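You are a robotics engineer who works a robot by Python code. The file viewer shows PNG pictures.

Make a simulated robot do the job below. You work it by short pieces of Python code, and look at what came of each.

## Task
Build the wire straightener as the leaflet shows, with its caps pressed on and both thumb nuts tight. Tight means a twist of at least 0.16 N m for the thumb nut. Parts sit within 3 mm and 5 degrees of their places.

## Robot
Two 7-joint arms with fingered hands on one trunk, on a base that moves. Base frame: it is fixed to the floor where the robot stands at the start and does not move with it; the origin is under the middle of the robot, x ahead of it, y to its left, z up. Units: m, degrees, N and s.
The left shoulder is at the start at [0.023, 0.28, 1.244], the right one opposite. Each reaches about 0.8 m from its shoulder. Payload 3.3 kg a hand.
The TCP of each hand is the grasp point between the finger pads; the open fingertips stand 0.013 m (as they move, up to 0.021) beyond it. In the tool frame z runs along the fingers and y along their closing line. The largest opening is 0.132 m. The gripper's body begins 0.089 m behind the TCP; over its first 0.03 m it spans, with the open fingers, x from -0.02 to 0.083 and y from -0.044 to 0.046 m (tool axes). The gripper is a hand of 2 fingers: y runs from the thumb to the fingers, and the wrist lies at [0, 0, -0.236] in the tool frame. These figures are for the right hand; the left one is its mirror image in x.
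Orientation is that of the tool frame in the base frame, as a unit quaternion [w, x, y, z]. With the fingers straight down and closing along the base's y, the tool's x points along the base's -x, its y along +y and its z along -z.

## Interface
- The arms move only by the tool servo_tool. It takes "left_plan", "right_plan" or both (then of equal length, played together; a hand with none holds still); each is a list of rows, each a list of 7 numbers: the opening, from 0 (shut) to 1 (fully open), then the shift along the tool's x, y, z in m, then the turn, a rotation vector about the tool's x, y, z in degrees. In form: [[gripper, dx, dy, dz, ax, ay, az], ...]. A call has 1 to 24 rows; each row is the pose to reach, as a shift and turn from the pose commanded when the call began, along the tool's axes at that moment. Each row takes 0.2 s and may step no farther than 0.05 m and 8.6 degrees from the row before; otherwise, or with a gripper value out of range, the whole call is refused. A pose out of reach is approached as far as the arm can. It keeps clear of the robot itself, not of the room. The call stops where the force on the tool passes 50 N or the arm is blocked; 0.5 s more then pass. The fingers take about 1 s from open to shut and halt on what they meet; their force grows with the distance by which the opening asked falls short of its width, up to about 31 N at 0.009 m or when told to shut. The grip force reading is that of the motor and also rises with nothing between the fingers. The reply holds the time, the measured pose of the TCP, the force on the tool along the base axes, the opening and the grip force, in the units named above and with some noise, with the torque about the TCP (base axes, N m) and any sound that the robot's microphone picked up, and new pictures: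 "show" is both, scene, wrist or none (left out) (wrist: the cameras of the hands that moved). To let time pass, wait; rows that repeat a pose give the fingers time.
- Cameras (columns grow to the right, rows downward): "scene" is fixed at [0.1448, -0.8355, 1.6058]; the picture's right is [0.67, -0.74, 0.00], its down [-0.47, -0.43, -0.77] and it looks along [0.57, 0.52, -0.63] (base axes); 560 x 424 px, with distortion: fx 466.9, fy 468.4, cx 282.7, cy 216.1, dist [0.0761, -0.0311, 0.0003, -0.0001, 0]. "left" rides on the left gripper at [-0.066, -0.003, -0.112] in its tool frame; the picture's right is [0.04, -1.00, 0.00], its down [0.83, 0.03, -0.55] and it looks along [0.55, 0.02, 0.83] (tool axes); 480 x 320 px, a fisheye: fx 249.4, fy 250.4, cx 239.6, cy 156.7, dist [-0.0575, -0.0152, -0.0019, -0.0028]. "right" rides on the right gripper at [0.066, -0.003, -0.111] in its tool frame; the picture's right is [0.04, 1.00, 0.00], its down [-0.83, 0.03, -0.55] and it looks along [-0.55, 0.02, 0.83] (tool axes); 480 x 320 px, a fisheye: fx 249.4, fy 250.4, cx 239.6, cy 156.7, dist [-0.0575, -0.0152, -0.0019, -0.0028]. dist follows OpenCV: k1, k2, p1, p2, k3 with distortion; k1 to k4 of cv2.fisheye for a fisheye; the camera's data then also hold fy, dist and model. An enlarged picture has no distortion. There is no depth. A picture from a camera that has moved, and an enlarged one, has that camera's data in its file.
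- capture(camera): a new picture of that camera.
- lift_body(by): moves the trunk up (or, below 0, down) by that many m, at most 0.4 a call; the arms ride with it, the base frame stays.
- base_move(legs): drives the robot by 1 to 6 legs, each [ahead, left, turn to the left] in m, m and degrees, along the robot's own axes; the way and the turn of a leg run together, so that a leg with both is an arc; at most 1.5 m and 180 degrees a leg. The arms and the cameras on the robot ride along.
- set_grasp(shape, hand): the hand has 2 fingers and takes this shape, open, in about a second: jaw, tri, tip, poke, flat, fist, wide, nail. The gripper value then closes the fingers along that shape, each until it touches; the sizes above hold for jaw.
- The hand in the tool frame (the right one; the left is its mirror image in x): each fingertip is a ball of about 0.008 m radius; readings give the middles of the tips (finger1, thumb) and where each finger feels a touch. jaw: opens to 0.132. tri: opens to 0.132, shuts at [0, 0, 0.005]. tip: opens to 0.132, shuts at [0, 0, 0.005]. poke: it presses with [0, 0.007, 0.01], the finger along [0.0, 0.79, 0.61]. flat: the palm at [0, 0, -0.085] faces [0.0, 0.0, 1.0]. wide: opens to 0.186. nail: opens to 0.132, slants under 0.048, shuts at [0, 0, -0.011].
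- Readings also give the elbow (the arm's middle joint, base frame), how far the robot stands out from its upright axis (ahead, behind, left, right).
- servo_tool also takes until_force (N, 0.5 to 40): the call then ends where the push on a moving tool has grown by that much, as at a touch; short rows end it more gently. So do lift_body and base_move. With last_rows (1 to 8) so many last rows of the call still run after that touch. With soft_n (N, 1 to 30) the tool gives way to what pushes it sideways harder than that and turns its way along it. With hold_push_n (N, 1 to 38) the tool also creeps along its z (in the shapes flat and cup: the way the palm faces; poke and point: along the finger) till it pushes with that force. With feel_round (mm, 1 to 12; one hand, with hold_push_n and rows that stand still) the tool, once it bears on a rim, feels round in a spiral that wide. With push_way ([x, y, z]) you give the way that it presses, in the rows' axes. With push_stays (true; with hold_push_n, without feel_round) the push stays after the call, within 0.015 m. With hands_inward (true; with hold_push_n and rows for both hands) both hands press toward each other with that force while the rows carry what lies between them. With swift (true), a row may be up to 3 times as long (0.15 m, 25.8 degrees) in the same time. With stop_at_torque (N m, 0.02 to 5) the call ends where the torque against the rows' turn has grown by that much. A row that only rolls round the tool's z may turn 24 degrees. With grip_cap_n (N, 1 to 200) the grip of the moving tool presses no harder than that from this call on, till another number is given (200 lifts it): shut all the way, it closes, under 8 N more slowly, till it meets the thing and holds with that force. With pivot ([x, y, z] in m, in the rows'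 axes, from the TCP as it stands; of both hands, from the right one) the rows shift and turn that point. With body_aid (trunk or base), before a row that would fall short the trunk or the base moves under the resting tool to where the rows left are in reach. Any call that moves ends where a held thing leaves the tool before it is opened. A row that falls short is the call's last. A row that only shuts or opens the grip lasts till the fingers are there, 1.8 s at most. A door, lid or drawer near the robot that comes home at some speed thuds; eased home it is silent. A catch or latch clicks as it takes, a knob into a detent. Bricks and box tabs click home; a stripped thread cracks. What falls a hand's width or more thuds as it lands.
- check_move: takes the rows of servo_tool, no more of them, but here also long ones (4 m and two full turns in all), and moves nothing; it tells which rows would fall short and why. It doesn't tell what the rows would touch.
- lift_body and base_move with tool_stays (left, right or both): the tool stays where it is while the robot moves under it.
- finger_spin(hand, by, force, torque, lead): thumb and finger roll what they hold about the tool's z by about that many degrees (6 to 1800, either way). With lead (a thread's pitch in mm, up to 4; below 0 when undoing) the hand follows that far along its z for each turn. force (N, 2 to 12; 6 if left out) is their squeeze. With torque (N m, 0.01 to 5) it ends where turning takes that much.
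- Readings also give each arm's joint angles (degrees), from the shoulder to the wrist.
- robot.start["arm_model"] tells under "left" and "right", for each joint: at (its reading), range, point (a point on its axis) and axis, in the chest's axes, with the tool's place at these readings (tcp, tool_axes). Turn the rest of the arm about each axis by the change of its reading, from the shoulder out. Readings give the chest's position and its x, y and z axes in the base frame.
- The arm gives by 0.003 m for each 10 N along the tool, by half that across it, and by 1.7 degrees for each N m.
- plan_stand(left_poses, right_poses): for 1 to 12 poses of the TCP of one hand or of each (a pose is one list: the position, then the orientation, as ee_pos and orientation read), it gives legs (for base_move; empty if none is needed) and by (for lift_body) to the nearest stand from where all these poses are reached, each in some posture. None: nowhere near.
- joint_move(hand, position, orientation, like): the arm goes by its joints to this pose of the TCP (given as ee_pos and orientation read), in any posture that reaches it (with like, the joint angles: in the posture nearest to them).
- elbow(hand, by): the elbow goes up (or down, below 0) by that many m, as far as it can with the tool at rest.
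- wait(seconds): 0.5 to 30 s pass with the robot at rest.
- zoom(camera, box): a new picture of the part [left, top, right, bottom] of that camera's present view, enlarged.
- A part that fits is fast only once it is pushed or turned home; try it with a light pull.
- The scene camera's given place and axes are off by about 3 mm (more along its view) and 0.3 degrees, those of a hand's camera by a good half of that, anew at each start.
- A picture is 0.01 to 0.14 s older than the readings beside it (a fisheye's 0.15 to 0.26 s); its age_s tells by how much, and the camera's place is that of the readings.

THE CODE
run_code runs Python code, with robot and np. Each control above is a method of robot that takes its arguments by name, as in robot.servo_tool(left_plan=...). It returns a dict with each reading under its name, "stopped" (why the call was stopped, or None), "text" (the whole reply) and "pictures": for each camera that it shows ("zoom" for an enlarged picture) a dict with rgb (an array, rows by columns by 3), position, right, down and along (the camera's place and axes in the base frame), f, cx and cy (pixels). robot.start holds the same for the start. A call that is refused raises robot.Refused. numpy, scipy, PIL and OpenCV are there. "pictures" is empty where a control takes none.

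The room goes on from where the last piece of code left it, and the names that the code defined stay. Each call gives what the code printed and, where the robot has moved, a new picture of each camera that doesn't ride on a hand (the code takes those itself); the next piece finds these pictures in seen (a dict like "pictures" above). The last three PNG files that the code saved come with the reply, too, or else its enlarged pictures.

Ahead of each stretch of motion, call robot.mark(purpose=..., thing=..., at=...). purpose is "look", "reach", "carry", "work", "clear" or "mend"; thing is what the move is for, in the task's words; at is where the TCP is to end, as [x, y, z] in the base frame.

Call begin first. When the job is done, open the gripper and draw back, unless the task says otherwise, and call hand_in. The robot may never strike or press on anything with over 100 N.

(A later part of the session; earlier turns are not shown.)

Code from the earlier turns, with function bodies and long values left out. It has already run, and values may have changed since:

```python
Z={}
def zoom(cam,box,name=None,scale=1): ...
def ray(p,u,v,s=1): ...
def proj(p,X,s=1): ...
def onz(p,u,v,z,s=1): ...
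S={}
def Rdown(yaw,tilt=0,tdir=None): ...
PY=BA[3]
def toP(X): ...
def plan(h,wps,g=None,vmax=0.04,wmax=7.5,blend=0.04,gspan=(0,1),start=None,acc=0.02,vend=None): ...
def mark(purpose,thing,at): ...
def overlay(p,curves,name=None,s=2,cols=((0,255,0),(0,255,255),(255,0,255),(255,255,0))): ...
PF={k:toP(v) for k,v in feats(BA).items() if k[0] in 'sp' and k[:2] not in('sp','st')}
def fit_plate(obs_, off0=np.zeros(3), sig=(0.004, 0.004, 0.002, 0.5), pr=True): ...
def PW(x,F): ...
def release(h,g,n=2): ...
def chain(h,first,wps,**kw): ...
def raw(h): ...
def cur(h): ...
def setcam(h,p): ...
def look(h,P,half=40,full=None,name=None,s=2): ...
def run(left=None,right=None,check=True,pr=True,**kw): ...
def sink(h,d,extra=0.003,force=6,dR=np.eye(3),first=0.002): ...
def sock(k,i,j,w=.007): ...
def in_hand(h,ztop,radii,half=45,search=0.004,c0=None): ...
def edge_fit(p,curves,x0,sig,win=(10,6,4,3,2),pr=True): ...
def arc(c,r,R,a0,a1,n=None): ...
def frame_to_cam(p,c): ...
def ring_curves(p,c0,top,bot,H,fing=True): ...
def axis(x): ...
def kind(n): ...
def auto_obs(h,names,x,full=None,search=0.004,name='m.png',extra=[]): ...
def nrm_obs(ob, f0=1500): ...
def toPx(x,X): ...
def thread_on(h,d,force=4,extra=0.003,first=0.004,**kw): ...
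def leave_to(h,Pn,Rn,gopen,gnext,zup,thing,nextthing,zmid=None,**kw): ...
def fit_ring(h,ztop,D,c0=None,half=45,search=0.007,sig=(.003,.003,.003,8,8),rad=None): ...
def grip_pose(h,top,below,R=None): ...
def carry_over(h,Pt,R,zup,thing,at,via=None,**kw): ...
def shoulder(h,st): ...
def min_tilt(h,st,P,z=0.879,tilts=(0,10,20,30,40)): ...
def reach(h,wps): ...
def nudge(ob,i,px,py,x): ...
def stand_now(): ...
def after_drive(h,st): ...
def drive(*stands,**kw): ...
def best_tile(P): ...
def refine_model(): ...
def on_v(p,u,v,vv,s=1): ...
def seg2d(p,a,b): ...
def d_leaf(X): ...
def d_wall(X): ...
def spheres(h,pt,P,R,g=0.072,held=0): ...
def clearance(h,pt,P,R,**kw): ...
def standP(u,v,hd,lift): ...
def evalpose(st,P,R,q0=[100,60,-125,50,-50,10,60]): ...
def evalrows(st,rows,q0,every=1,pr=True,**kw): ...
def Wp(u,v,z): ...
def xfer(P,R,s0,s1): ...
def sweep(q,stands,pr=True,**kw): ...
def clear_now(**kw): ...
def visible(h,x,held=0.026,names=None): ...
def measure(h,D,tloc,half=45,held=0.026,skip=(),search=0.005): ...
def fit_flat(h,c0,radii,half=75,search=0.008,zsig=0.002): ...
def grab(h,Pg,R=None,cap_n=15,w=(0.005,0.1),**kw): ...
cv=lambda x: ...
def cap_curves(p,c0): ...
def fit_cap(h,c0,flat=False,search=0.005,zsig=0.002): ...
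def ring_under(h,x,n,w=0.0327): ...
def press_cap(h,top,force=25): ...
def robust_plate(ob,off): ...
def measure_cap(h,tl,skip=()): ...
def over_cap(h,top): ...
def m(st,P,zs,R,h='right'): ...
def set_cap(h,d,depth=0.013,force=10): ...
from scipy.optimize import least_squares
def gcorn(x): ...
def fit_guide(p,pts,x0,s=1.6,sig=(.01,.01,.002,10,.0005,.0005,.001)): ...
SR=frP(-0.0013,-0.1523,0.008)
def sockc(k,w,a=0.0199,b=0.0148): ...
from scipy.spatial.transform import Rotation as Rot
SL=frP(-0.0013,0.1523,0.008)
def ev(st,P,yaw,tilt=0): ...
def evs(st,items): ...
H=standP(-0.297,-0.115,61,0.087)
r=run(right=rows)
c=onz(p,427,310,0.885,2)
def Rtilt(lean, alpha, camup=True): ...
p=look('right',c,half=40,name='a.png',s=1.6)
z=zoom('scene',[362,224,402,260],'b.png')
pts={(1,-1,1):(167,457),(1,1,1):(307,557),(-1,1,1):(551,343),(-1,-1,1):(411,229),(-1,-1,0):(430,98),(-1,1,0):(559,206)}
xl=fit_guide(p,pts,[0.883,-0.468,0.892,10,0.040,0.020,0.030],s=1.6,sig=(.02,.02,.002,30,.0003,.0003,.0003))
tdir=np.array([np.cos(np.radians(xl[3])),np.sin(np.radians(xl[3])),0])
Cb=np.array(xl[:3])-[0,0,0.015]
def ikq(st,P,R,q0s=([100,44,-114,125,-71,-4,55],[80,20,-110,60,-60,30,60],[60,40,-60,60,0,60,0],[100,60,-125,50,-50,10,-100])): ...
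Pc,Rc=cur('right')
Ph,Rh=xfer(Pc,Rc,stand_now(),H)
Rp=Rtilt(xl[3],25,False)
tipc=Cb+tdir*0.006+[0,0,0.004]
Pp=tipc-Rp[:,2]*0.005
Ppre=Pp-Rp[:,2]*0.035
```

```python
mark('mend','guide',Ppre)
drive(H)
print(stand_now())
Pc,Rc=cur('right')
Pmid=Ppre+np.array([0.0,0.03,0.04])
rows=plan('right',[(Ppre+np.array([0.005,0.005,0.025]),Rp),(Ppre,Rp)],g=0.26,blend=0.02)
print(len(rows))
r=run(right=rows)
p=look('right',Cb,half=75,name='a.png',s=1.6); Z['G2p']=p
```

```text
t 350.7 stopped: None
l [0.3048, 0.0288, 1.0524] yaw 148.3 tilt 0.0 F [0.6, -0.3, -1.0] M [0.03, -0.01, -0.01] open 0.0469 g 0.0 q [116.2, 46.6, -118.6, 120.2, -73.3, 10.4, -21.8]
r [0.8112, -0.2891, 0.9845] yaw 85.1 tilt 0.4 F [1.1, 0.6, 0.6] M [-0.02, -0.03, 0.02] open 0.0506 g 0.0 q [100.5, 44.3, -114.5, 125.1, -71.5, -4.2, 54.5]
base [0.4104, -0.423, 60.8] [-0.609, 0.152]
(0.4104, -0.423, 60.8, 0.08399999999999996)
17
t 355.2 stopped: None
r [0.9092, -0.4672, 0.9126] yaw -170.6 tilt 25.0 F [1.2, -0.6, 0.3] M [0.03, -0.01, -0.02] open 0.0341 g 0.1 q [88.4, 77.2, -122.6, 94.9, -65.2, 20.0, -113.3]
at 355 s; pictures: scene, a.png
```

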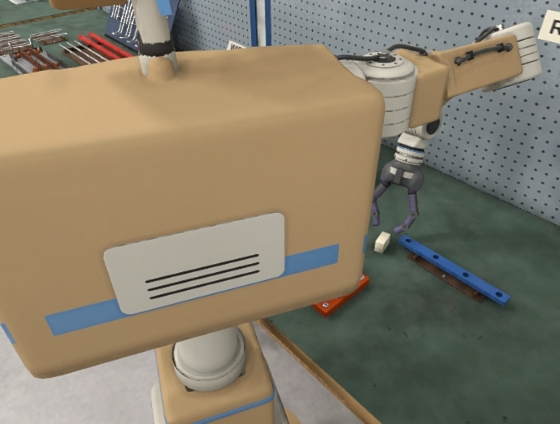

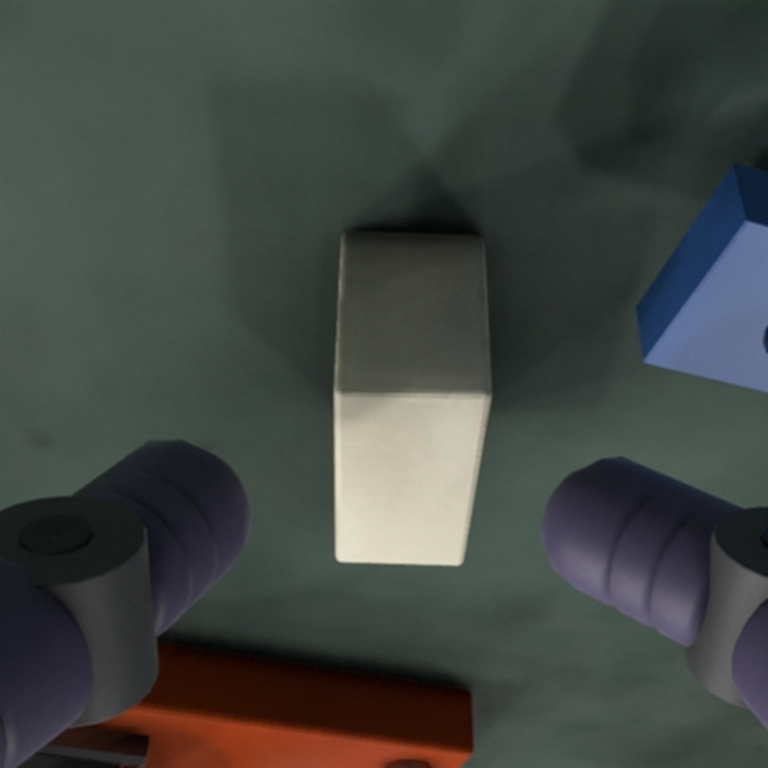

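```python
pts={(1,1,1):(333,391),(1,-1,1):(493,393),(-1,-1,1):(464,567),(-1,1,1):(335,563),(1,1,0):(342,230),(1,-1,0):(484,234)}
xl=fit_guide(p,pts,[0.886,-0.471,0.891,10,0.040,0.020,0.030],s=1.6,sig=(.02,.02,.003,30,.0002,.0002,.0002))
tdir=np.array([np.cos(np.radians(xl[3])),np.sin(np.radians(xl[3])),0]); ndir=np.cross([0,0,1],tdir)
Cb=np.array(xl[:3])-[0,0,0.015]
zb=xl[2]-0.030+0.0245
bc=onz(p,644,362,zb,1.6); bc2=onz(p,746,221,zb,1.6); print(bc,bc2,np.linalg.norm(bc-bc2))
Rp=Rtilt(xl[3],25,False)
tipc=Cb+tdir*0.006+[0,0,0.004]
Pp=tipc-Rp[:,2]*0.005
print(Pp,'bar corner in tool',Rp.T@(bc-Pp), cur('right')[0], raw('right')[0])
print(Rp.T@(Pp-cur('right')[0]))
```

```text
[ 0.8895 -0.4736  0.8907 10.2433  0.04    0.0201  0.0299] [ 0.1 -0.4 -0.8  1.6 -0.1 -0.3  0.7 -0.1 -0.1 -0.7  0.5 -0.2  0.2 -0.1 -0.1  0.   0.2  0.5 -0.6]
[ 0.9156 -0.4991  0.8852] [ 0.9391 -0.5012  0.8852] 0.023627492148010968
[ 0.8975 -0.4722  0.8842] bar corner in tool [ 0.0114  0.0297 -0.0064] [ 0.909  -0.4672  0.9135] [ 0.9092 -0.4672  0.9126]
[0.0013 0.0029 0.0317]
at 355 s; pictures: none, as the robot has not moved
```

```python
tipc=Cb+tdir*0.0042+[0,0,0.005]
Pp=tipc-Rp[:,2]*0.005
print(Rp.T@(bc-Pp))
mark('mend','guide',Pp)
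Pc,Rc=cur('right')
rows=plan('right',[(Pp-Rp[:,2]*0.022,Rp),(Pp,Rp)],g=0.24,vmax=0.012,acc=0.008,blend=0.005)
r=run(right=rows)
p=look('right',Cb,half=75,name='a.png',s=1.6); Z['G2p2']=p
```

```text
[ 0.0134  0.0297 -0.0062]
t 356.5 stopped: None
r [0.8942, -0.4722, 0.8865] yaw -170.0 tilt 25.2 F [-0.4, 0.2, 0.7] M [0.03, 0.0, -0.01] open 0.0322 g 0.0 q [83.0, 75.8, -123.6, 95.2, -58.8, 18.2, -112.2]
at 357 s; pictures: scene, a.png
```

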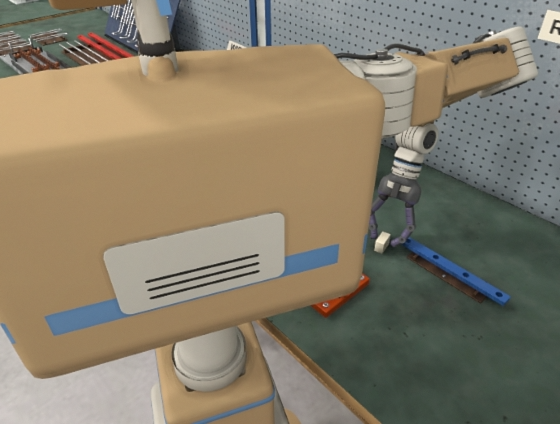

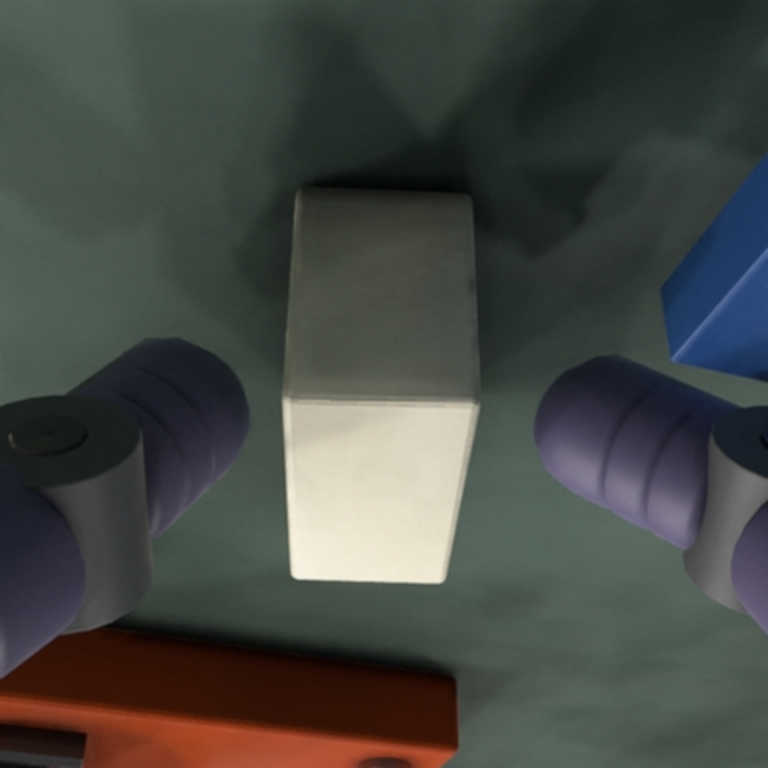

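```python
Pc,Rc=cur('right')
r=run(right=release('right',0.0,2),grip_cap_n=22)
print(r['right_opening'],r['right_grasp_force'])
p=look('right',Cb,half=75,name='a.png',s=1.6); Z['G2p3']=p
```

```text
t 357.9 stopped: None
r [0.8943, -0.4721, 0.8866] yaw -170.0 tilt 25.2 F [0.3, 0.3, -0.7] M [0.03, 0.01, 0.0] open 0.0178 g 22.0 q [83.0, 75.9, -123.6, 95.3, -58.8, 18.2, -112.2]
0.0178 22.0
at 358 s; pictures: scene, a.png
```

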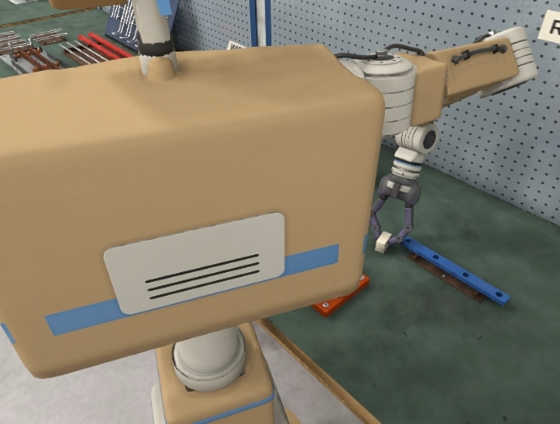

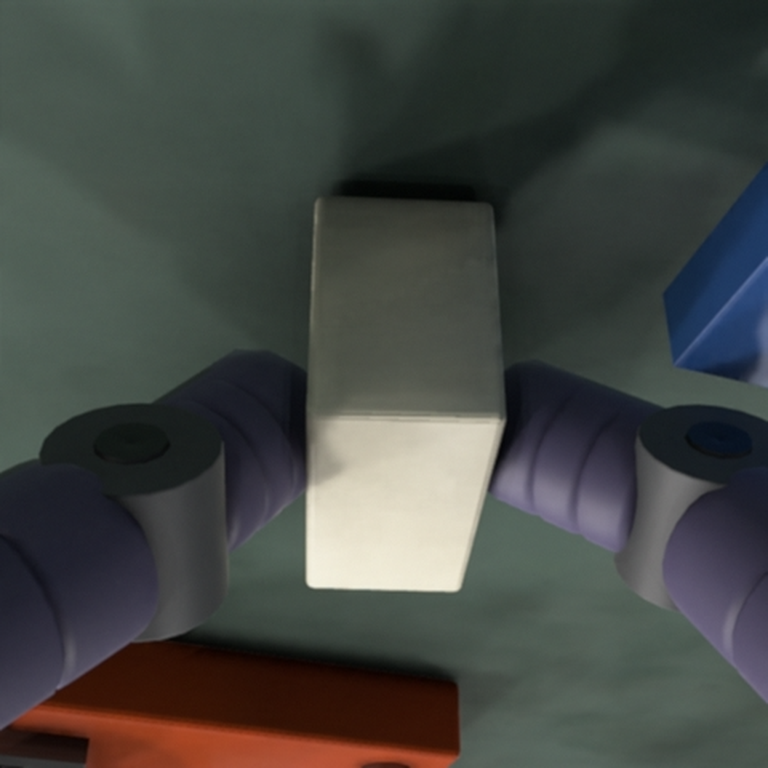

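```python
DIM=np.array([0.030,0.020,0.040])
def fit_box(p,pts,c0,R0,s,dim=DIM,sig=(.005,.005,.005,5,5,5),pr=True):
    def pose(x): return c0+x[:3], Rot.from_rotvec(np.radians(x[3:])).as_matrix()@R0
    def f(x):
        c,R=pose(x);r=[]
        for k,uv in pts.items():
            r+=list((np.array(proj(p,c+R@(np.array(k)*dim/2),s)).ravel()-np.array(uv))/1.5)
        return np.r_[r,x/np.array(sig)]
    r=least_squares(f,np.zeros(6),x_scale=sig)
    if pr: print('dx',np.round(r.x[:3]*1000,1),'drot',np.round(r.x[3:],1),'res',np.round(r.fun[:-6],1))
    return pose(r.x)
A=np.array([0,0,1.]);B=np.cross(tdir,A);RB=np.c_[A,B,tdir];print(B)
# B points to -V (picture right)
pts={(1,-1,1):(307,414),(1,1,1):(507,418),(1,1,-1):(460,593),(1,-1,-1):(306,588),(-1,-1,1):(315,196),(-1,1,1):(493,202)}
cB,RBm=fit_box(p,pts,Cb,RB,1.6)
cT=p['Rt'].T@(cB-p['tcp']);RT=p['Rt'].T@RBm
print('in tool',cT,np.round(RT,3))
U=np.array([np.cos(np.radians(PY)),np.sin(np.radians(PY)),0]);V=np.cross([0,0,1],U)
Rblk=np.c_[U,V,[0,0,1.]]
Rt2=Rblk@RT.T
print(np.round(Rt2,3),np.round(Rtilt(PY,65,True),3))
OFFn=np.array([0.002,-0.004,0.001])
chover=SR+OFFn+np.array([0,0,0.020+0.007])
Pt=chover-Rt2@cT;print(Pt)
Pc,Rc=cur('right')
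Rmid=Rtilt(2,45,False)@Rot.from_euler('z',95,degrees=True).as_matrix()
wps=[(Pc-Rc[:,2]*0.02+[-0.004,0,0.01],Rc),(np.array([0.83,-0.478,0.955]),Rmid),(Pt+[0.012,0,0.025],Rt2),(Pt,Rt2)]
q=r['right_joint angles']
for P_,R_ in wps:
    e=evalpose(stand_now(),P_,R_,q0=q);q=e[0];print(np.round(q),round(e[1][0],1),e[2:])
rows=plan('right',wps,g=0.0,blend=0.015);print(len(rows))
```

```text
[ 0.1778 -0.9841  0.    ]
dx [-1.  -1.4  0. ] drot [ 1.1 -0.7 -1.2] res [ 0.5 -0.6 -0.4  1.  -0.  -0.1  0.5  0.7  0.6 -0.8 -1.  -0.1]
in tool [-0.0018  0.0015  0.0121] [[-0.438 -0.009  0.899]
 [ 0.017  1.     0.018]
 [-0.899  0.024 -0.437]]
[[-0.437  0.111 -0.893]
 [ 0.032  0.994  0.108]
 [ 0.899  0.018 -0.437]] [[-0.421  0.094 -0.902]
 [ 0.04   0.996  0.085]
 [ 0.906 -0.    -0.423]]
[ 0.7156 -0.4913  0.9238]
[  79.   79. -110.   96.  -69.   18. -114.] 0.0 (np.float64(0.20554733463698263), np.float64(0.19735988584637326), 'fing')
[  71.   80. -102.   95.  -74.   37.  -17.] 0.0 (np.float64(0.21981086499968117), np.float64(0.19410740067798565), 'fore')
[ 44.  81. -94. 101. -52.  48.  76.] 0.0 (np.float64(0.2708411084240573), np.float64(0.237918822684963), 'fore')
[ 37.  78. -91.  99. -49.  46.  75.] 0.0 (np.float64(0.27142450333110174), np.float64(0.24358330127277755), 'fore')
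30
at 358 s; pictures: none, as the robot has not moved
```

```python
mark('mend','guide',Pt-[0,0,0.017])
r=run(right=rows)
p=look('right',SR+np.array([0,0,0.015]),half=105,name='a.png',s=1.8); Z['G2o3']=p
```

```text
t 364.7 stopped: None
r [0.7156, -0.4918, 0.923] yaw -6.2 tilt 64.3 F [0.2, -0.2, -0.8] M [-0.01, -0.02, -0.01] open 0.0179 g 22.0 q [53.2, 77.3, -113.6, 100.2, -40.1, 47.3, 78.8]
at 365 s; pictures: scene, a.png
```

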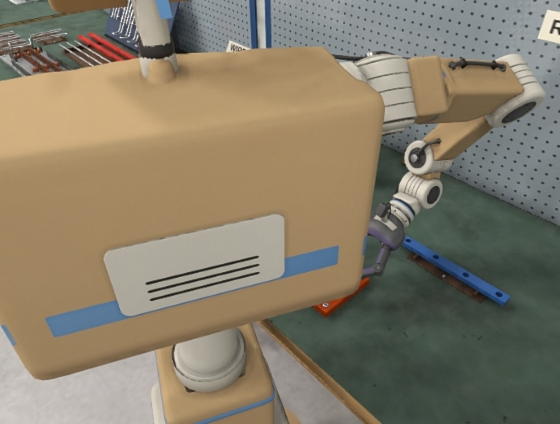

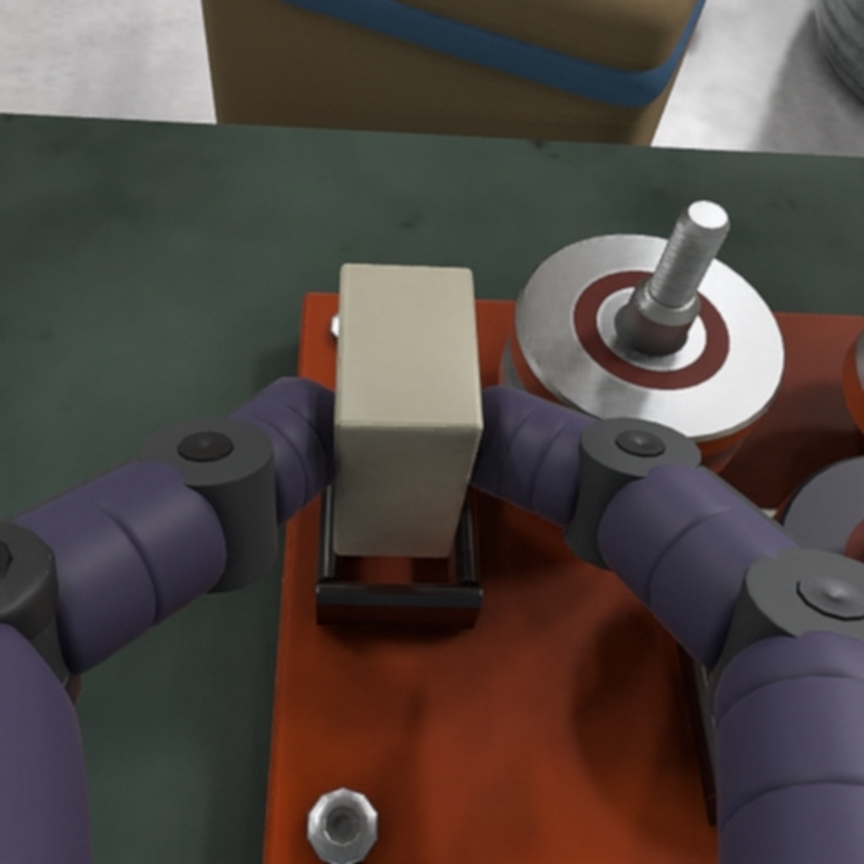

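```python
s=1.8
p0=Z['G2o2']; x0=np.array([-0.0000138,-0.0043581,0.001323,-0.0514])
def toPx(x,X):
    O_=PW(x,np.zeros(3));M=np.c_[PW(x,np.array([1.,0,0]))-O_,PW(x,np.array([0,1.,0]))-O_,[0,0,1]]
    return M.T@(X-O_)
zt=PW(x0,np.array([0,0,-0.002]))[2]
cFR=toPx(x0,onz(p0,789,289,zt,s));cBR=toPx(x0,onz(p0,45,262,zt,s));print(cFR,cBR)
print('socket base',toPx(x0,onz(p0,319,310,zt,s)),toPx(x0,onz(p0,537,317,zt,s)))
obs=[(p,PF['sBR'],342,825,s),(p,PF['p4'],708,214,s),(p,cFR,304,293,s),(p,sock(-1,1,-1,0.007),316,598,s),(p,sock(-1,1,1,0.007),483,601,s),(p,sock(-1,1,-1,-0.002),318,624,s),(p,sock(-1,1,1,-0.002),474,627,s)]
x=fit_plate(obs,OFFn)
pts={(1,-1,1):(334,423),(1,1,1):(483,427),(-1,1,1):(472,267),(-1,-1,1):(341,263),(1,-1,-1):(333,555),(1,1,-1):(450,558)}
cB,RBm=fit_box(p,pts,p['tcp']+p['Rt']@cT,p['Rt']@RT,s,sig=(.001,.001,.001,3,3,3))
bot=cB-RBm[:,2]*0.02
print('bottom in plate',toPx(x,bot)-[-0.0013,-0.1523,0.008],'rot vs plate',np.degrees(Rot.from_matrix(Rblk.T@RBm).as_rotvec()))
```

```text
[-0.066  -0.1738 -0.002 ] [ 0.0661 -0.1741 -0.002 ]
socket base [ 0.0182 -0.1672 -0.002 ] [-0.0215 -0.1672 -0.002 ]
plate off mm [ 3.1988 -2.3729  0.5595] dyaw 0.02 res px [ 0.8 -3.2 -1.4 -1.2  0.9 -4.9  1.6  5.5 -1.8  6.2  0.2 -1.9  0.  -1.4]
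dx [0.3 0.  0.3] drot [ 0.1 -0.5 -0.1] res [ 0.5 -0.1 -0.4  0.3 -0.4  0.1  0.1 -0.7  1.1  0.3 -0.9  0.1]
bottom in plate [-0.0007 -0.0019  0.0072] rot vs plate [ 0.2632 -0.3995 -0.046 ]
at 365 s; pictures: none, as the robot has not moved
```

```python
Pc,Rc=cur('right')
dd=U*0.0007+V*0.0017+np.array([0,0,-0.0045])
r=run(right=plan('right',[(Pc+dd,Rc)],g=0.0))
p=look('right',SR+np.array([0,0,0.015]),half=105,name='a.png',s=1.8); Z['G2o4']=p
```

```text
t 365.3 stopped: None
r [0.7163, -0.4899, 0.9194] yaw -6.1 tilt 64.0 F [0.0, 0.0, 0.6] M [0.0, 0.02, -0.01] open 0.0179 g 22.0 q [52.8, 76.5, -113.5, 99.5, -39.9, 47.0, 79.3]
at 365 s; pictures: scene, a.png
```

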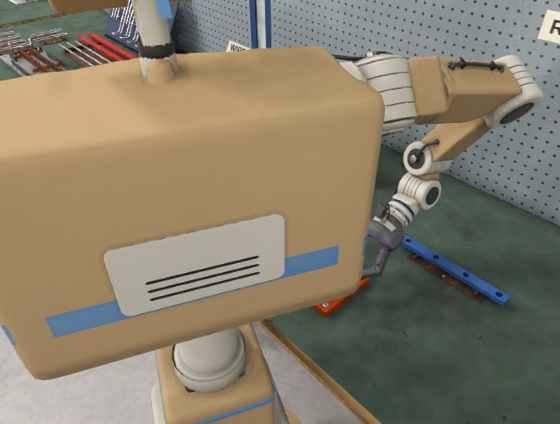

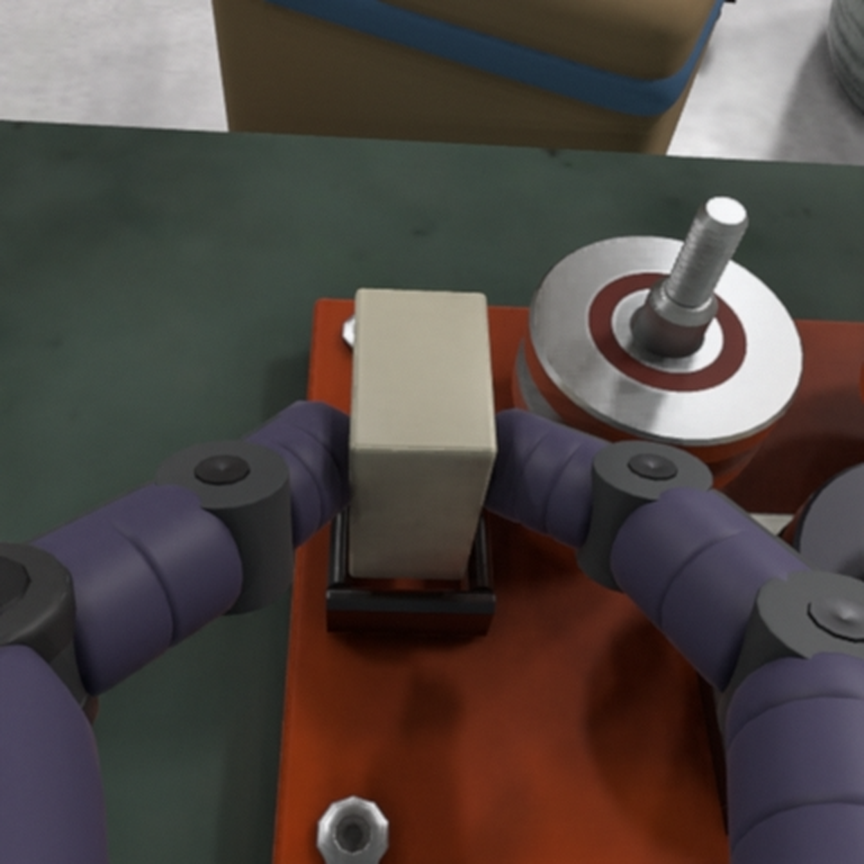

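```python
obs=[(p,PF['sBR'],353,832,s),(p,PF['p4'],725,210,s),(p,cFR,315,299,s),(p,sock(-1,1,-1,0.006),326,603,s),(p,sock(-1,1,1,0.006),496,607,s),(p,sock(-1,1,-1,-0.002),328,631,s),(p,sock(-1,1,1,-0.002),488,634,s)]
x=fit_plate(obs,OFFn)
pts={(1,-1,1):(350,446),(1,1,1):(497,450),(-1,1,1):(486,293),(-1,-1,1):(357,288),(1,-1,-1):(348,576),(1,1,-1):(464,579)}
cB,RBm=fit_box(p,pts,p['tcp']+p['Rt']@cT,p['Rt']@RT,s,sig=(.001,.001,.001,3,3,3))
bot=cB-RBm[:,2]*0.02
print('bottom in plate',toPx(x,bot)-[-0.0013,-0.1523,0.008],'rot vs plate',np.degrees(Rot.from_matrix(Rblk.T@RBm).as_rotvec()))
```

```text
plate off mm [ 2.6248 -1.4718  1.0614] dyaw 0.07 res px [ 0.4 -3.4 -1.6 -2.3  1.8 -4.6  2.3  7.6 -2.6  7.5  1.1 -3.  -0.9 -2.4]
dx [-0.1  0.1 -0.1] drot [-0.  -0.4 -0.1] res [ 0.5 -0.1 -0.5  0.5 -0.3 -0.4  0.1 -0.6  1.3  0.4 -1.1  0.4]
bottom in plate [ 0.0001 -0.0011  0.002 ] rot vs plate [ 0.0223 -0.3806  0.0026]
at 365 s; pictures: none, as the robot has not moved
```

```python
Pc,Rc=cur('right')
lat=U*0.0003+V*0.0008
rows=plan('right',[(Pc+lat+[0,0,-0.001],Rc),(Pc+lat+[0,0,-0.0155],Rc)],g=0.0,vmax=0.004,acc=0.004,blend=0.001)
r=run(right=rows,until_force=5)
print('went',(raw('right')[0]-Pc)*1000)
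p=look('right',SR+np.array([0,0,0.015]),half=115,name='a.png',s=1.8)
```

```text
t 366.6 stopped: None
r [0.7168, -0.4889, 0.9039] yaw -6.4 tilt 64.2 F [-0.3, -0.4, 4.8] M [0.02, -0.02, 0.0] open 0.0179 g 21.8 q [50.8, 74.0, -113.7, 96.1, -38.0, 48.0, 78.7]
went [  0.3862   1.0426 -15.0882]
at 367 s; pictures: scene, a.png
```

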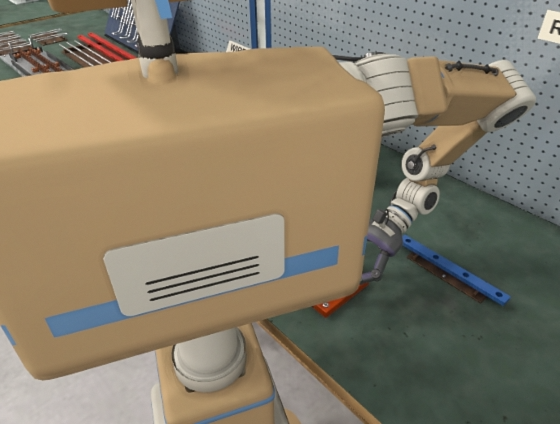

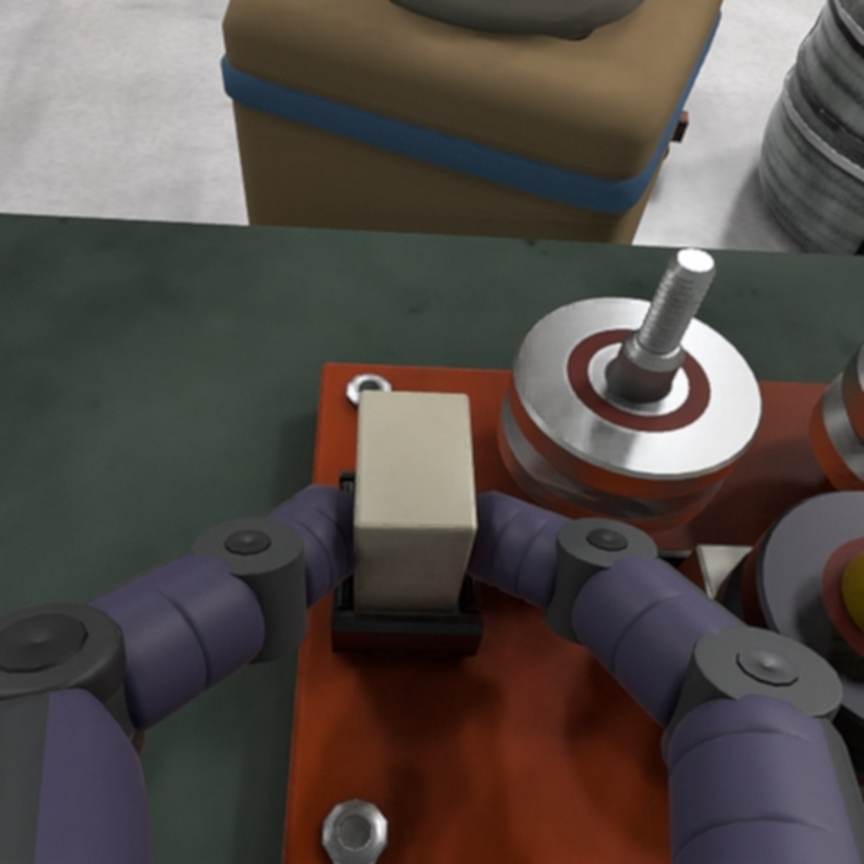

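```python
Pc,Rc=cur('right')
mark('clear','guide',Pc-Rc[:,2]*0.045+[0,0,0.01])
rows=release('right',0.22,2)
r=run(right=rows)
assert r['right_opening']>0.025 and r['right_grasp_force']<2
g1=S['g1'];Rg1=Rdown(-23.3)
Ph=np.array([g1[0],g1[1],0.919])
wps=[(Pc-Rc[:,2]*0.04+[0,0,0.008],Rc),(np.array([0.84,-0.46,0.96]),Rtilt(-12,35,True)),(np.array([1.02,-0.32,0.955]),Rg1),(Ph+[0,0,0.015],Rg1),(Ph,Rg1)]
q=r['right_joint angles']
for P_,R_ in wps:
    e=evalpose(stand_now(),P_,R_,q0=q);q=e[0];print(np.round(q),round(e[1][0],1),e[2:])
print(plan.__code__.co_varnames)
```

```text
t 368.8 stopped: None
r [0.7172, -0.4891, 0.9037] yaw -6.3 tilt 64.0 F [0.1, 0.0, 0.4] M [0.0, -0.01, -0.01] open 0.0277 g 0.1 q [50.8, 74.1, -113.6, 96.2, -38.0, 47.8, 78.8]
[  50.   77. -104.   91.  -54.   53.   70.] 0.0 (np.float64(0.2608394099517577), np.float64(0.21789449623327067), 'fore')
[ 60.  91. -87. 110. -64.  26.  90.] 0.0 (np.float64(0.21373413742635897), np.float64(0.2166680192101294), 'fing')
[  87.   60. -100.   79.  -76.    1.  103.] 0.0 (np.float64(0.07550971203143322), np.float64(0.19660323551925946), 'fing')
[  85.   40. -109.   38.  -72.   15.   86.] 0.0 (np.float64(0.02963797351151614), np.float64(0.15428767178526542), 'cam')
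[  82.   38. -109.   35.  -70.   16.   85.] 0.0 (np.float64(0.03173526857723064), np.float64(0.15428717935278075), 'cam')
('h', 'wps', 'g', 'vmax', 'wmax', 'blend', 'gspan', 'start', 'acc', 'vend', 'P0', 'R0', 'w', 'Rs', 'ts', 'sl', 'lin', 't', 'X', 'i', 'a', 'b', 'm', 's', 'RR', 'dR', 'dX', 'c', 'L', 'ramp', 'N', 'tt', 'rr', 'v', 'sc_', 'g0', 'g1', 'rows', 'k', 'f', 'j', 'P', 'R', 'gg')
at 369 s; pictures: scene
```

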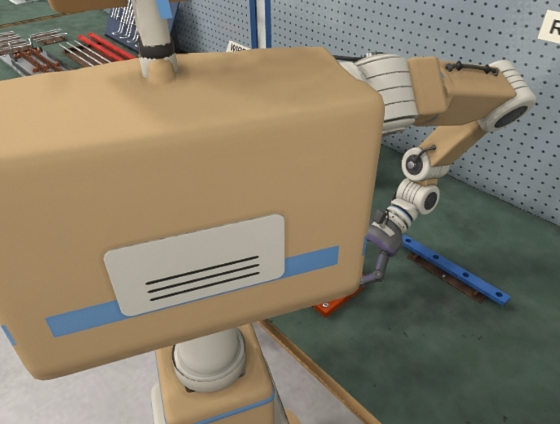

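```python
rows=plan('right',wps,g=0.38,gspan=(0.3,0.7),blend=0.025)
print(len(rows))
mark('reach','guide',np.array([g1[0],g1[1],0.8975]))
r=run(right=rows)
p=look('right',np.array([g1[0],g1[1],0.885]),half=85,name='a.png',s=1.6); Z['G1']=p
```

```text
15
t 373.0 stopped: None
r [1.0681, -0.2686, 0.9201] yaw -23.3 tilt 0.1 F [0.3, -0.7, 0.1] M [0.03, -0.03, -0.01] open 0.0486 g 0.0 q [84.7, 40.9, -114.5, 43.6, -66.6, 17.0, 91.3]
at 373 s; pictures: scene, a.png
```

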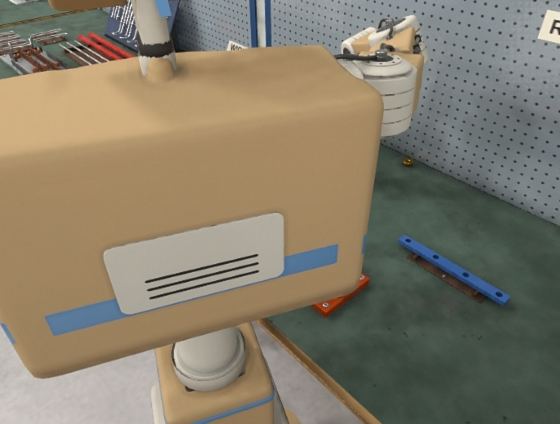

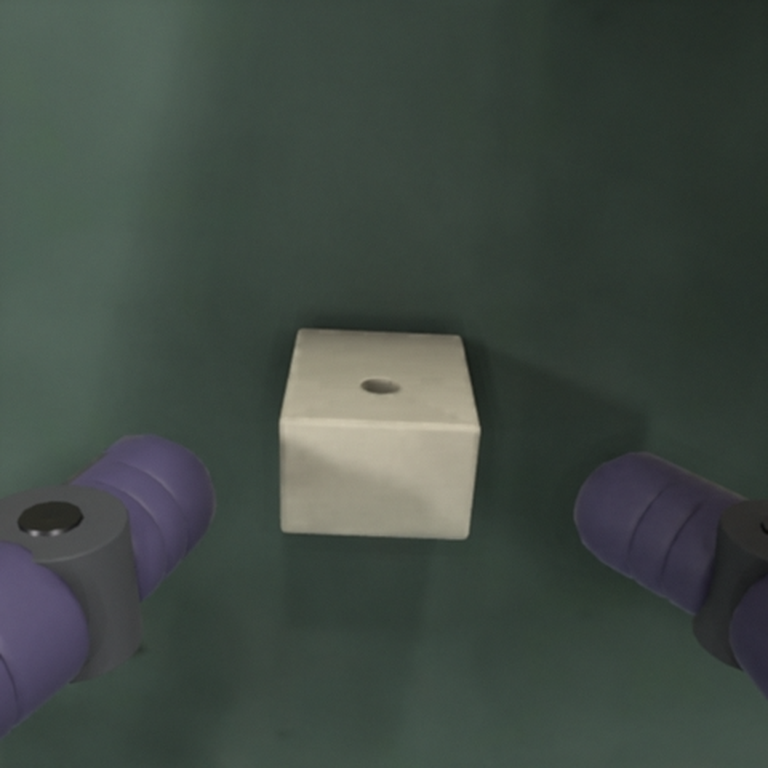

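```python
pts={(-1,1,1):(279,421),(1,1,1):(482,429),(1,-1,1):(468,541),(-1,-1,1):(281,532),(-1,1,0):(298,328),(1,1,0):(461,335)}
xg=fit_guide(p,pts,[g1[0],g1[1],0.901,66.7,0.030,0.020,0.040],sig=(.01,.01,.003,10,.0002,.0002,.0004))
Rg=Rdown(xg[3]-90)
Pg=np.array([xg[0],xg[1],xg[2]-0.0035])
if np.linalg.norm(Pg[:2]-g1[:2])<0.008:
    mark('reach','guide',Pg)
    r=grab('right',Pg,Rg,cap_n=15,w=(0.024,0.035))
    p=look('right',np.array([xg[0],xg[1],0.89]),half=70,name='a.png',s=1.6); Z['G1h']=p
```

```text
[ 1.0721 -0.272   0.8999 66.3634  0.0301  0.0198  0.04  ] [ 0.2 -0.7 -1.  -0.3 -0.1  0.  -0.1  1.1  0.5 -0.2  0.7  0.1  0.4 -0.2 -0.4 -0.   0.4 -0.8 -0. ]
t 375.6 stopped: None
r [1.0722, -0.2725, 0.8966] yaw -23.3 tilt 0.1 F [-0.4, -0.1, 0.6] M [-0.01, 0.0, -0.01] open 0.0252 g 14.8 q [80.7, 37.6, -116.4, 35.9, -63.3, 20.7, 89.2]
at 376 s; pictures: scene, a.png
```

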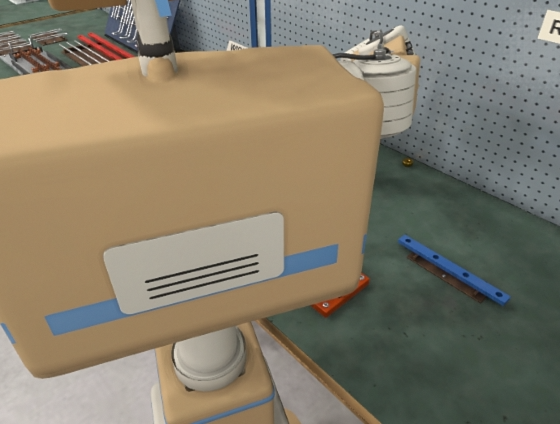

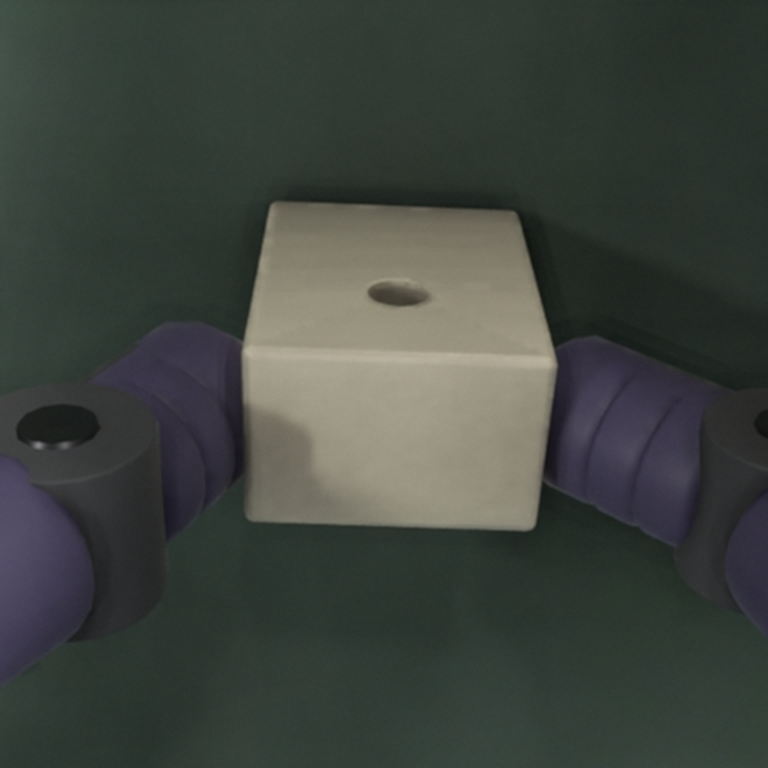

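```python
Ab=np.array([np.cos(np.radians(xg[3])),np.sin(np.radians(xg[3])),0]);RB=np.c_[Ab,np.cross([0,0,1],Ab),[0,0,1.]]
pts={(-1,1,1):(242,349),(1,1,1):(558,360),(1,-1,1):(534,532),(-1,-1,1):(245,521),(-1,1,-1):(272,200),(1,1,-1):(518,210)}
cB,RBm=fit_box(p,pts,np.array(xg[:3])-[0,0,0.02],RB,1.6,sig=(.005,.005,.003,1,1,5))
cT=p['Rt'].T@(cB-p['tcp']);RT=p['Rt'].T@RBm
print(cT,np.round(RT,3))
Rblk2=np.c_[-U,-V,[0,0,1.]]
Rt2=Rblk2@RT.T; print(np.round(Rt2,3))
chover=SL+np.array([0.0025,-0.002,0.001])+np.array([0,0,0.020+0.006])
Pt=chover-Rt2@cT;print(Pt)
Pc,Rc=cur('right')
wps=[(Pc+[-0.003,-0.003,0.025],Rc),(Wp(0.23,0.08,0.95),Rdown(25)),(Wp(0.09,0.135,0.952),Rdown(70)),(Pt+U*0.008+[0,0,0.016],Rt2),(Pt,Rt2)]
q=r['right_joint angles']
for P_,R_ in wps:
    e=evalpose(stand_now(),P_,R_,q0=q);q=e[0];print(np.round(P_,3),np.round(q),round(e[1][0],1),e[2:])
rows=plan('right',wps,g=0.0,blend=0.02);print(len(rows))
mark('carry','guide',Pt-[0,0,0.016])
r=run(right=rows)
p=look('right',SL+np.array([0,0,0.015]),half=105,name='a.png',s=1.8); Z['G1o']=p
```

```text
dx [-0.5  1.5  1.2] drot [-0.1 -0.4  0. ] res [ 0.2 -0.5 -0.5  0.2  0.   0.   0.3  0.5 -0.  -0.2 -0.  -0.1]
[0.0011 0.0013 0.0153] [[-0.002  1.     0.008]
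 [ 1.     0.002 -0.001]
 [-0.001  0.008 -1.   ]]
[[-0.092 -0.996  0.   ]
 [-0.996  0.092 -0.008]
 [ 0.008 -0.001 -1.   ]]
[ 0.7361 -0.1821  0.9312]
[ 1.069 -0.275  0.921] [  84.   40. -111.   39.  -69.   16.   87.] 0.0 (np.float64(0.03647426381550715), np.float64(0.15296669521363782), 'cam')
[ 0.956 -0.275  0.95 ] [  92.   52. -109.   89.  -71.    1.   73.] 0.0 (np.float64(0.024409920815928486), np.float64(0.24373457015744632), 'fing')
[ 0.822 -0.207  0.952] [  94.   32. -112.   98.  -69.   -0.   56.] 0.0 (np.float64(0.0658487849339546), np.float64(0.29370148899465326), 'fing')
[ 0.744 -0.183  0.947] [  94.   18. -113.   98.  -68.    0.   55.] 0.0 (np.float64(0.11597986249026931), np.float64(0.342832675530839), 'fing')
[ 0.736 -0.182  0.931] [  91.   17. -114.   96.  -67.   -2.   55.] 0.0 (np.float64(0.1151999588306584), np.float64(0.34898297916443016), 'fing')
18
t 380.3 stopped: None
r [0.7357, -0.1834, 0.9306] yaw 84.9 tilt 0.3 F [-0.9, -0.3, -0.2] M [-0.04, 0.0, 0.0] open 0.0251 g 14.3 q [87.2, 17.8, -110.1, 95.9, -69.4, -5.0, 53.8]
at 380 s; pictures: scene, a.png
```

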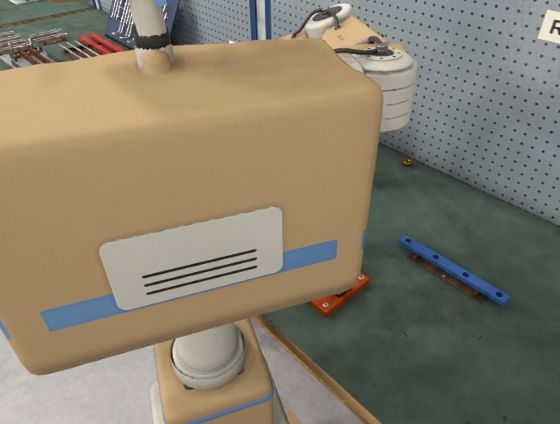

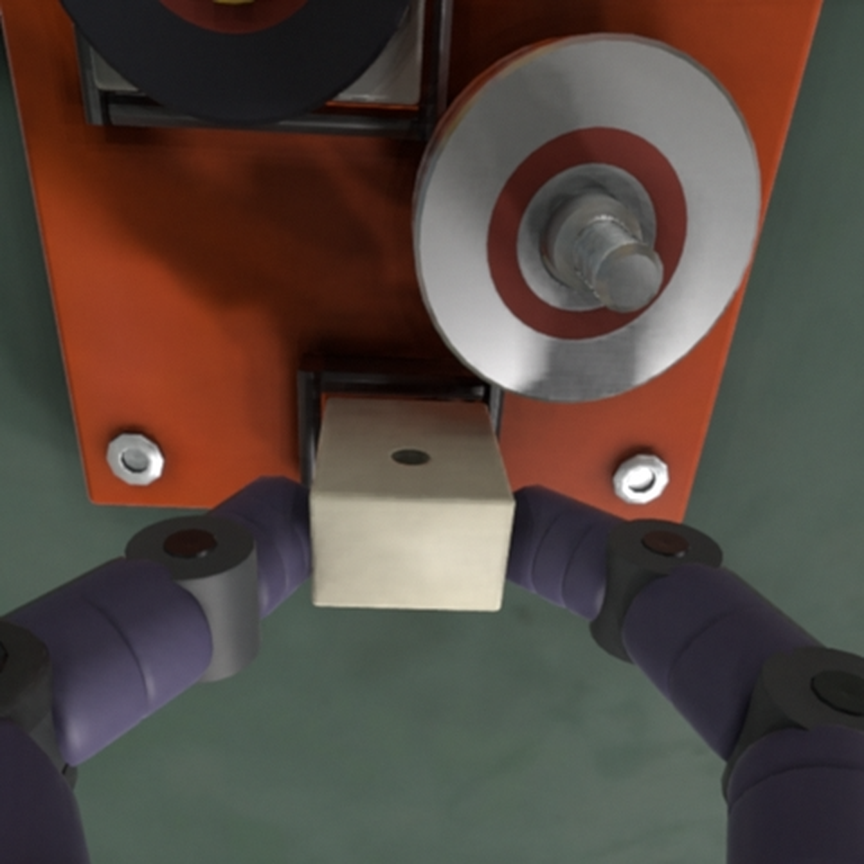

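```python
obs=[(p,PF['sBL'],135,459,s),(p,PF['sFL'],641,478,s),(p,PF['p1'],628,277,s),(p,sock(1,1,-1,0.007),298,371,s)]
x=fit_plate(obs,np.array([0.002,-0.002,0.001]))
pts={(-1,1,1):(309,492),(1,1,1):(516,499),(1,-1,1):(499,611),(-1,-1,1):(313,605),(-1,1,-1):(327,397),(1,1,-1):(486,403)}
cB,RBm=fit_box(p,pts,p['tcp']+p['Rt']@cT,p['Rt']@RT,s,sig=(.001,.001,.001,3,3,3))
bot=cB-RBm[:,2]*0.02
e_=toPx(x,bot)-[-0.0013,0.1523,0.008]
print('bottom in plate',e_,'rot vs plate',np.degrees(Rot.from_matrix(RBm@Rblk2.T).as_rotvec()))
overlay(p,[sockc(1,0.007),sockc(1,0.007,0.0155,0.0105)],'a.png',s=s)
```

```text
plate off mm [ 3.935  -1.4347  1.8271] dyaw 0.17 res px [ 0.4  1.7  0.6  1.3 -0.7  0.7  0.3 -3.9]
dx [-0.  -0.   0.2] drot [ 0.4 -0.7 -0. ] res [ 0.9 -0.  -0.8 -0.1  0.4 -0.1 -0.6  0.3 -0.1 -0.1  0.3 -0.1]
bottom in plate [-0.0009 -0.0013  0.005 ] rot vs plate [ 0.4087 -0.665   0.0355]
at 380 s; pictures: a.png
```

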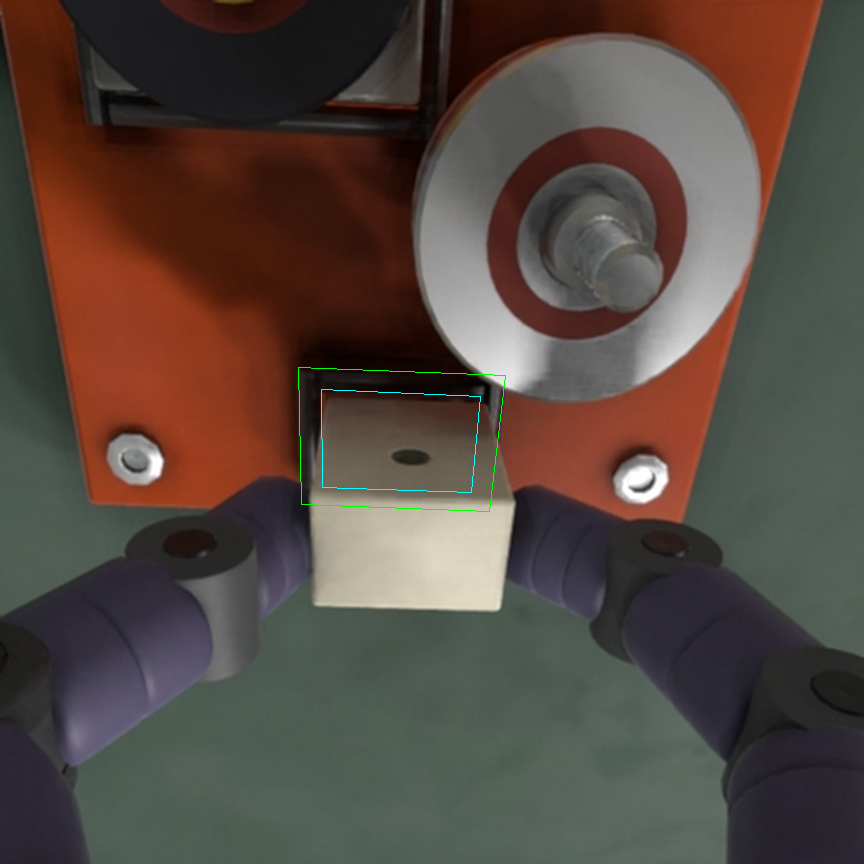

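```python
Pc,Rc=cur('right')
lat=U*0.0009+V*0.0015
rows=plan('right',[(Pc+lat+[0,0,-0.002],Rc),(Pc+lat+[0,0,-0.0185],Rc)],g=0.0,vmax=0.004,acc=0.004,blend=0.001)
r=run(right=rows,until_force=5)
print('went',(raw('right')[0]-Pc)*1000)
p=look('right',SL+np.array([0,0,0.015]),half=105,name='a.png',s=1.8)
```

```text
t 382.1 stopped: stopped in row 6 (right hand): the force on the tool changed by as much as was asked; the commanded pose now lies on the row's line, as far along as the tool got
r [0.736, -0.1804, 0.914] yaw 84.9 tilt 0.4 F [-2.3, 0.4, 1.1] M [0.05, 0.03, -0.01] open 0.025 g 15.2 q [85.0, 17.2, -111.1, 92.9, -67.6, -6.0, 51.4]
went [  0.1214   2.495  -16.8203]
at 382 s; pictures: scene, a.png
```

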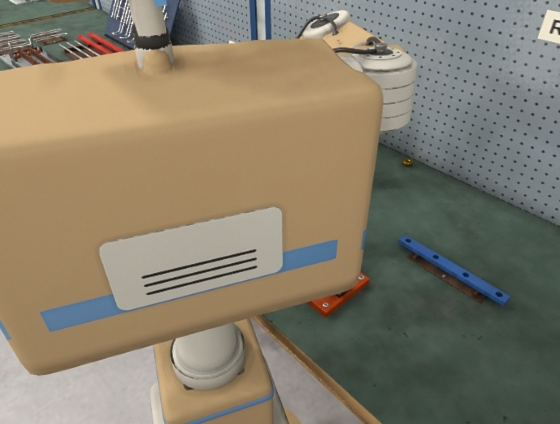

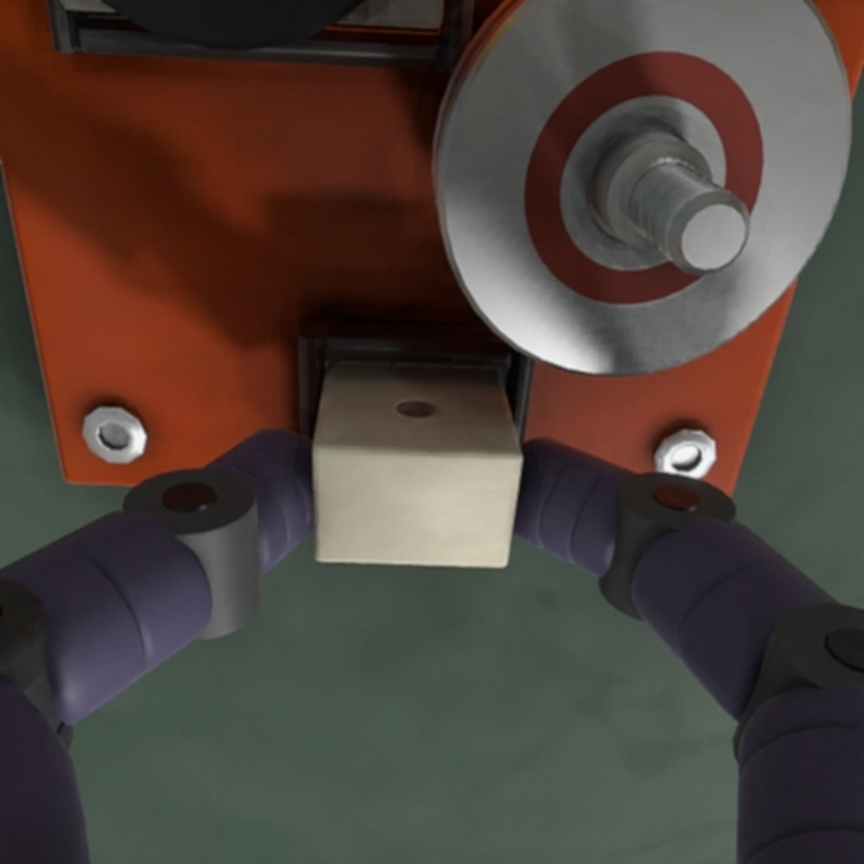

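```python
obs=[(p,PF['sBL'],114,434,s),(p,PF['sFL'],685,454,s),(p,PF['p1'],714,237,s),(p,sock(1,1,-1,0.007),298,338,s)]
x=fit_plate(obs,np.array([0.002,-0.002,0.001]))
pts={(-1,1,1):(312,447),(1,1,1):(523,455),(1,-1,1):(506,570),(-1,-1,1):(316,561)}
cB,RBm=fit_box(p,pts,p['tcp']+p['Rt']@cT,p['Rt']@RT,s,sig=(.001,.001,.001,2,2,2))
bot=cB-RBm[:,2]*0.02
print('bottom in plate',toPx(x,bot)-[-0.0013,0.1523,-0.002],'rot',np.degrees(Rot.from_matrix(RBm@Rblk2.T).as_rotvec()))
def on_tool_plane(p,u,v,s,xt):
    o,d=ray(p,u,v,s); n=p['Rt'][:,0]; t=(xt-(o-p['tcp'])@n)/(d@n); return p['Rt'].T@(o+t*d-p['tcp'])
for xt in(0.009,0.011):print('knuckles',on_tool_plane(p,189,497,s,xt),on_tool_plane(p,675,497,s,xt))
print(r['right_fingertips'])
Pc,Rc=cur('right')
mark('clear','guide',Pc+[0,0,0.035])
r=run(right=release('right',0.33,2))
assert r['right_opening']>0.037 and r['right_grasp_force']<2
```

```text
plate off mm [ 0.85   -1.7831  2.7828] dyaw -0.01 res px [ 0.3  2.4  1.9  4.7 -2.2 -0.6  1.9 -5.2]
dx [-1.   0.2  0.2] drot [-0.2  0.5  0.1] res [ 0.6 -0.1 -0.4  0.2  0.4 -0.6 -0.9  0.4]
bottom in plate [ 0.      0.0017 -0.0027] rot [-0.1501  0.5936  0.1977]
knuckles [ 0.009  -0.0283 -0.0163] [ 0.009   0.0377 -0.0118]
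knuckles [ 0.011  -0.0274 -0.0196] [ 0.011   0.0363 -0.0152]
[[0.001, 0.0211, 0.0049], [0.0003, -0.0199, 0.0033]]
t 383.6 stopped: None
r [0.7374, -0.1813, 0.913] yaw 84.9 tilt 0.4 F [0.9, 0.2, 0.0] M [-0.02, 0.0, 0.0] open 0.0448 g 0.0 q [85.0, 17.2, -111.2, 92.9, -67.7, -6.1, 51.4]
at 384 s; pictures: scene
```

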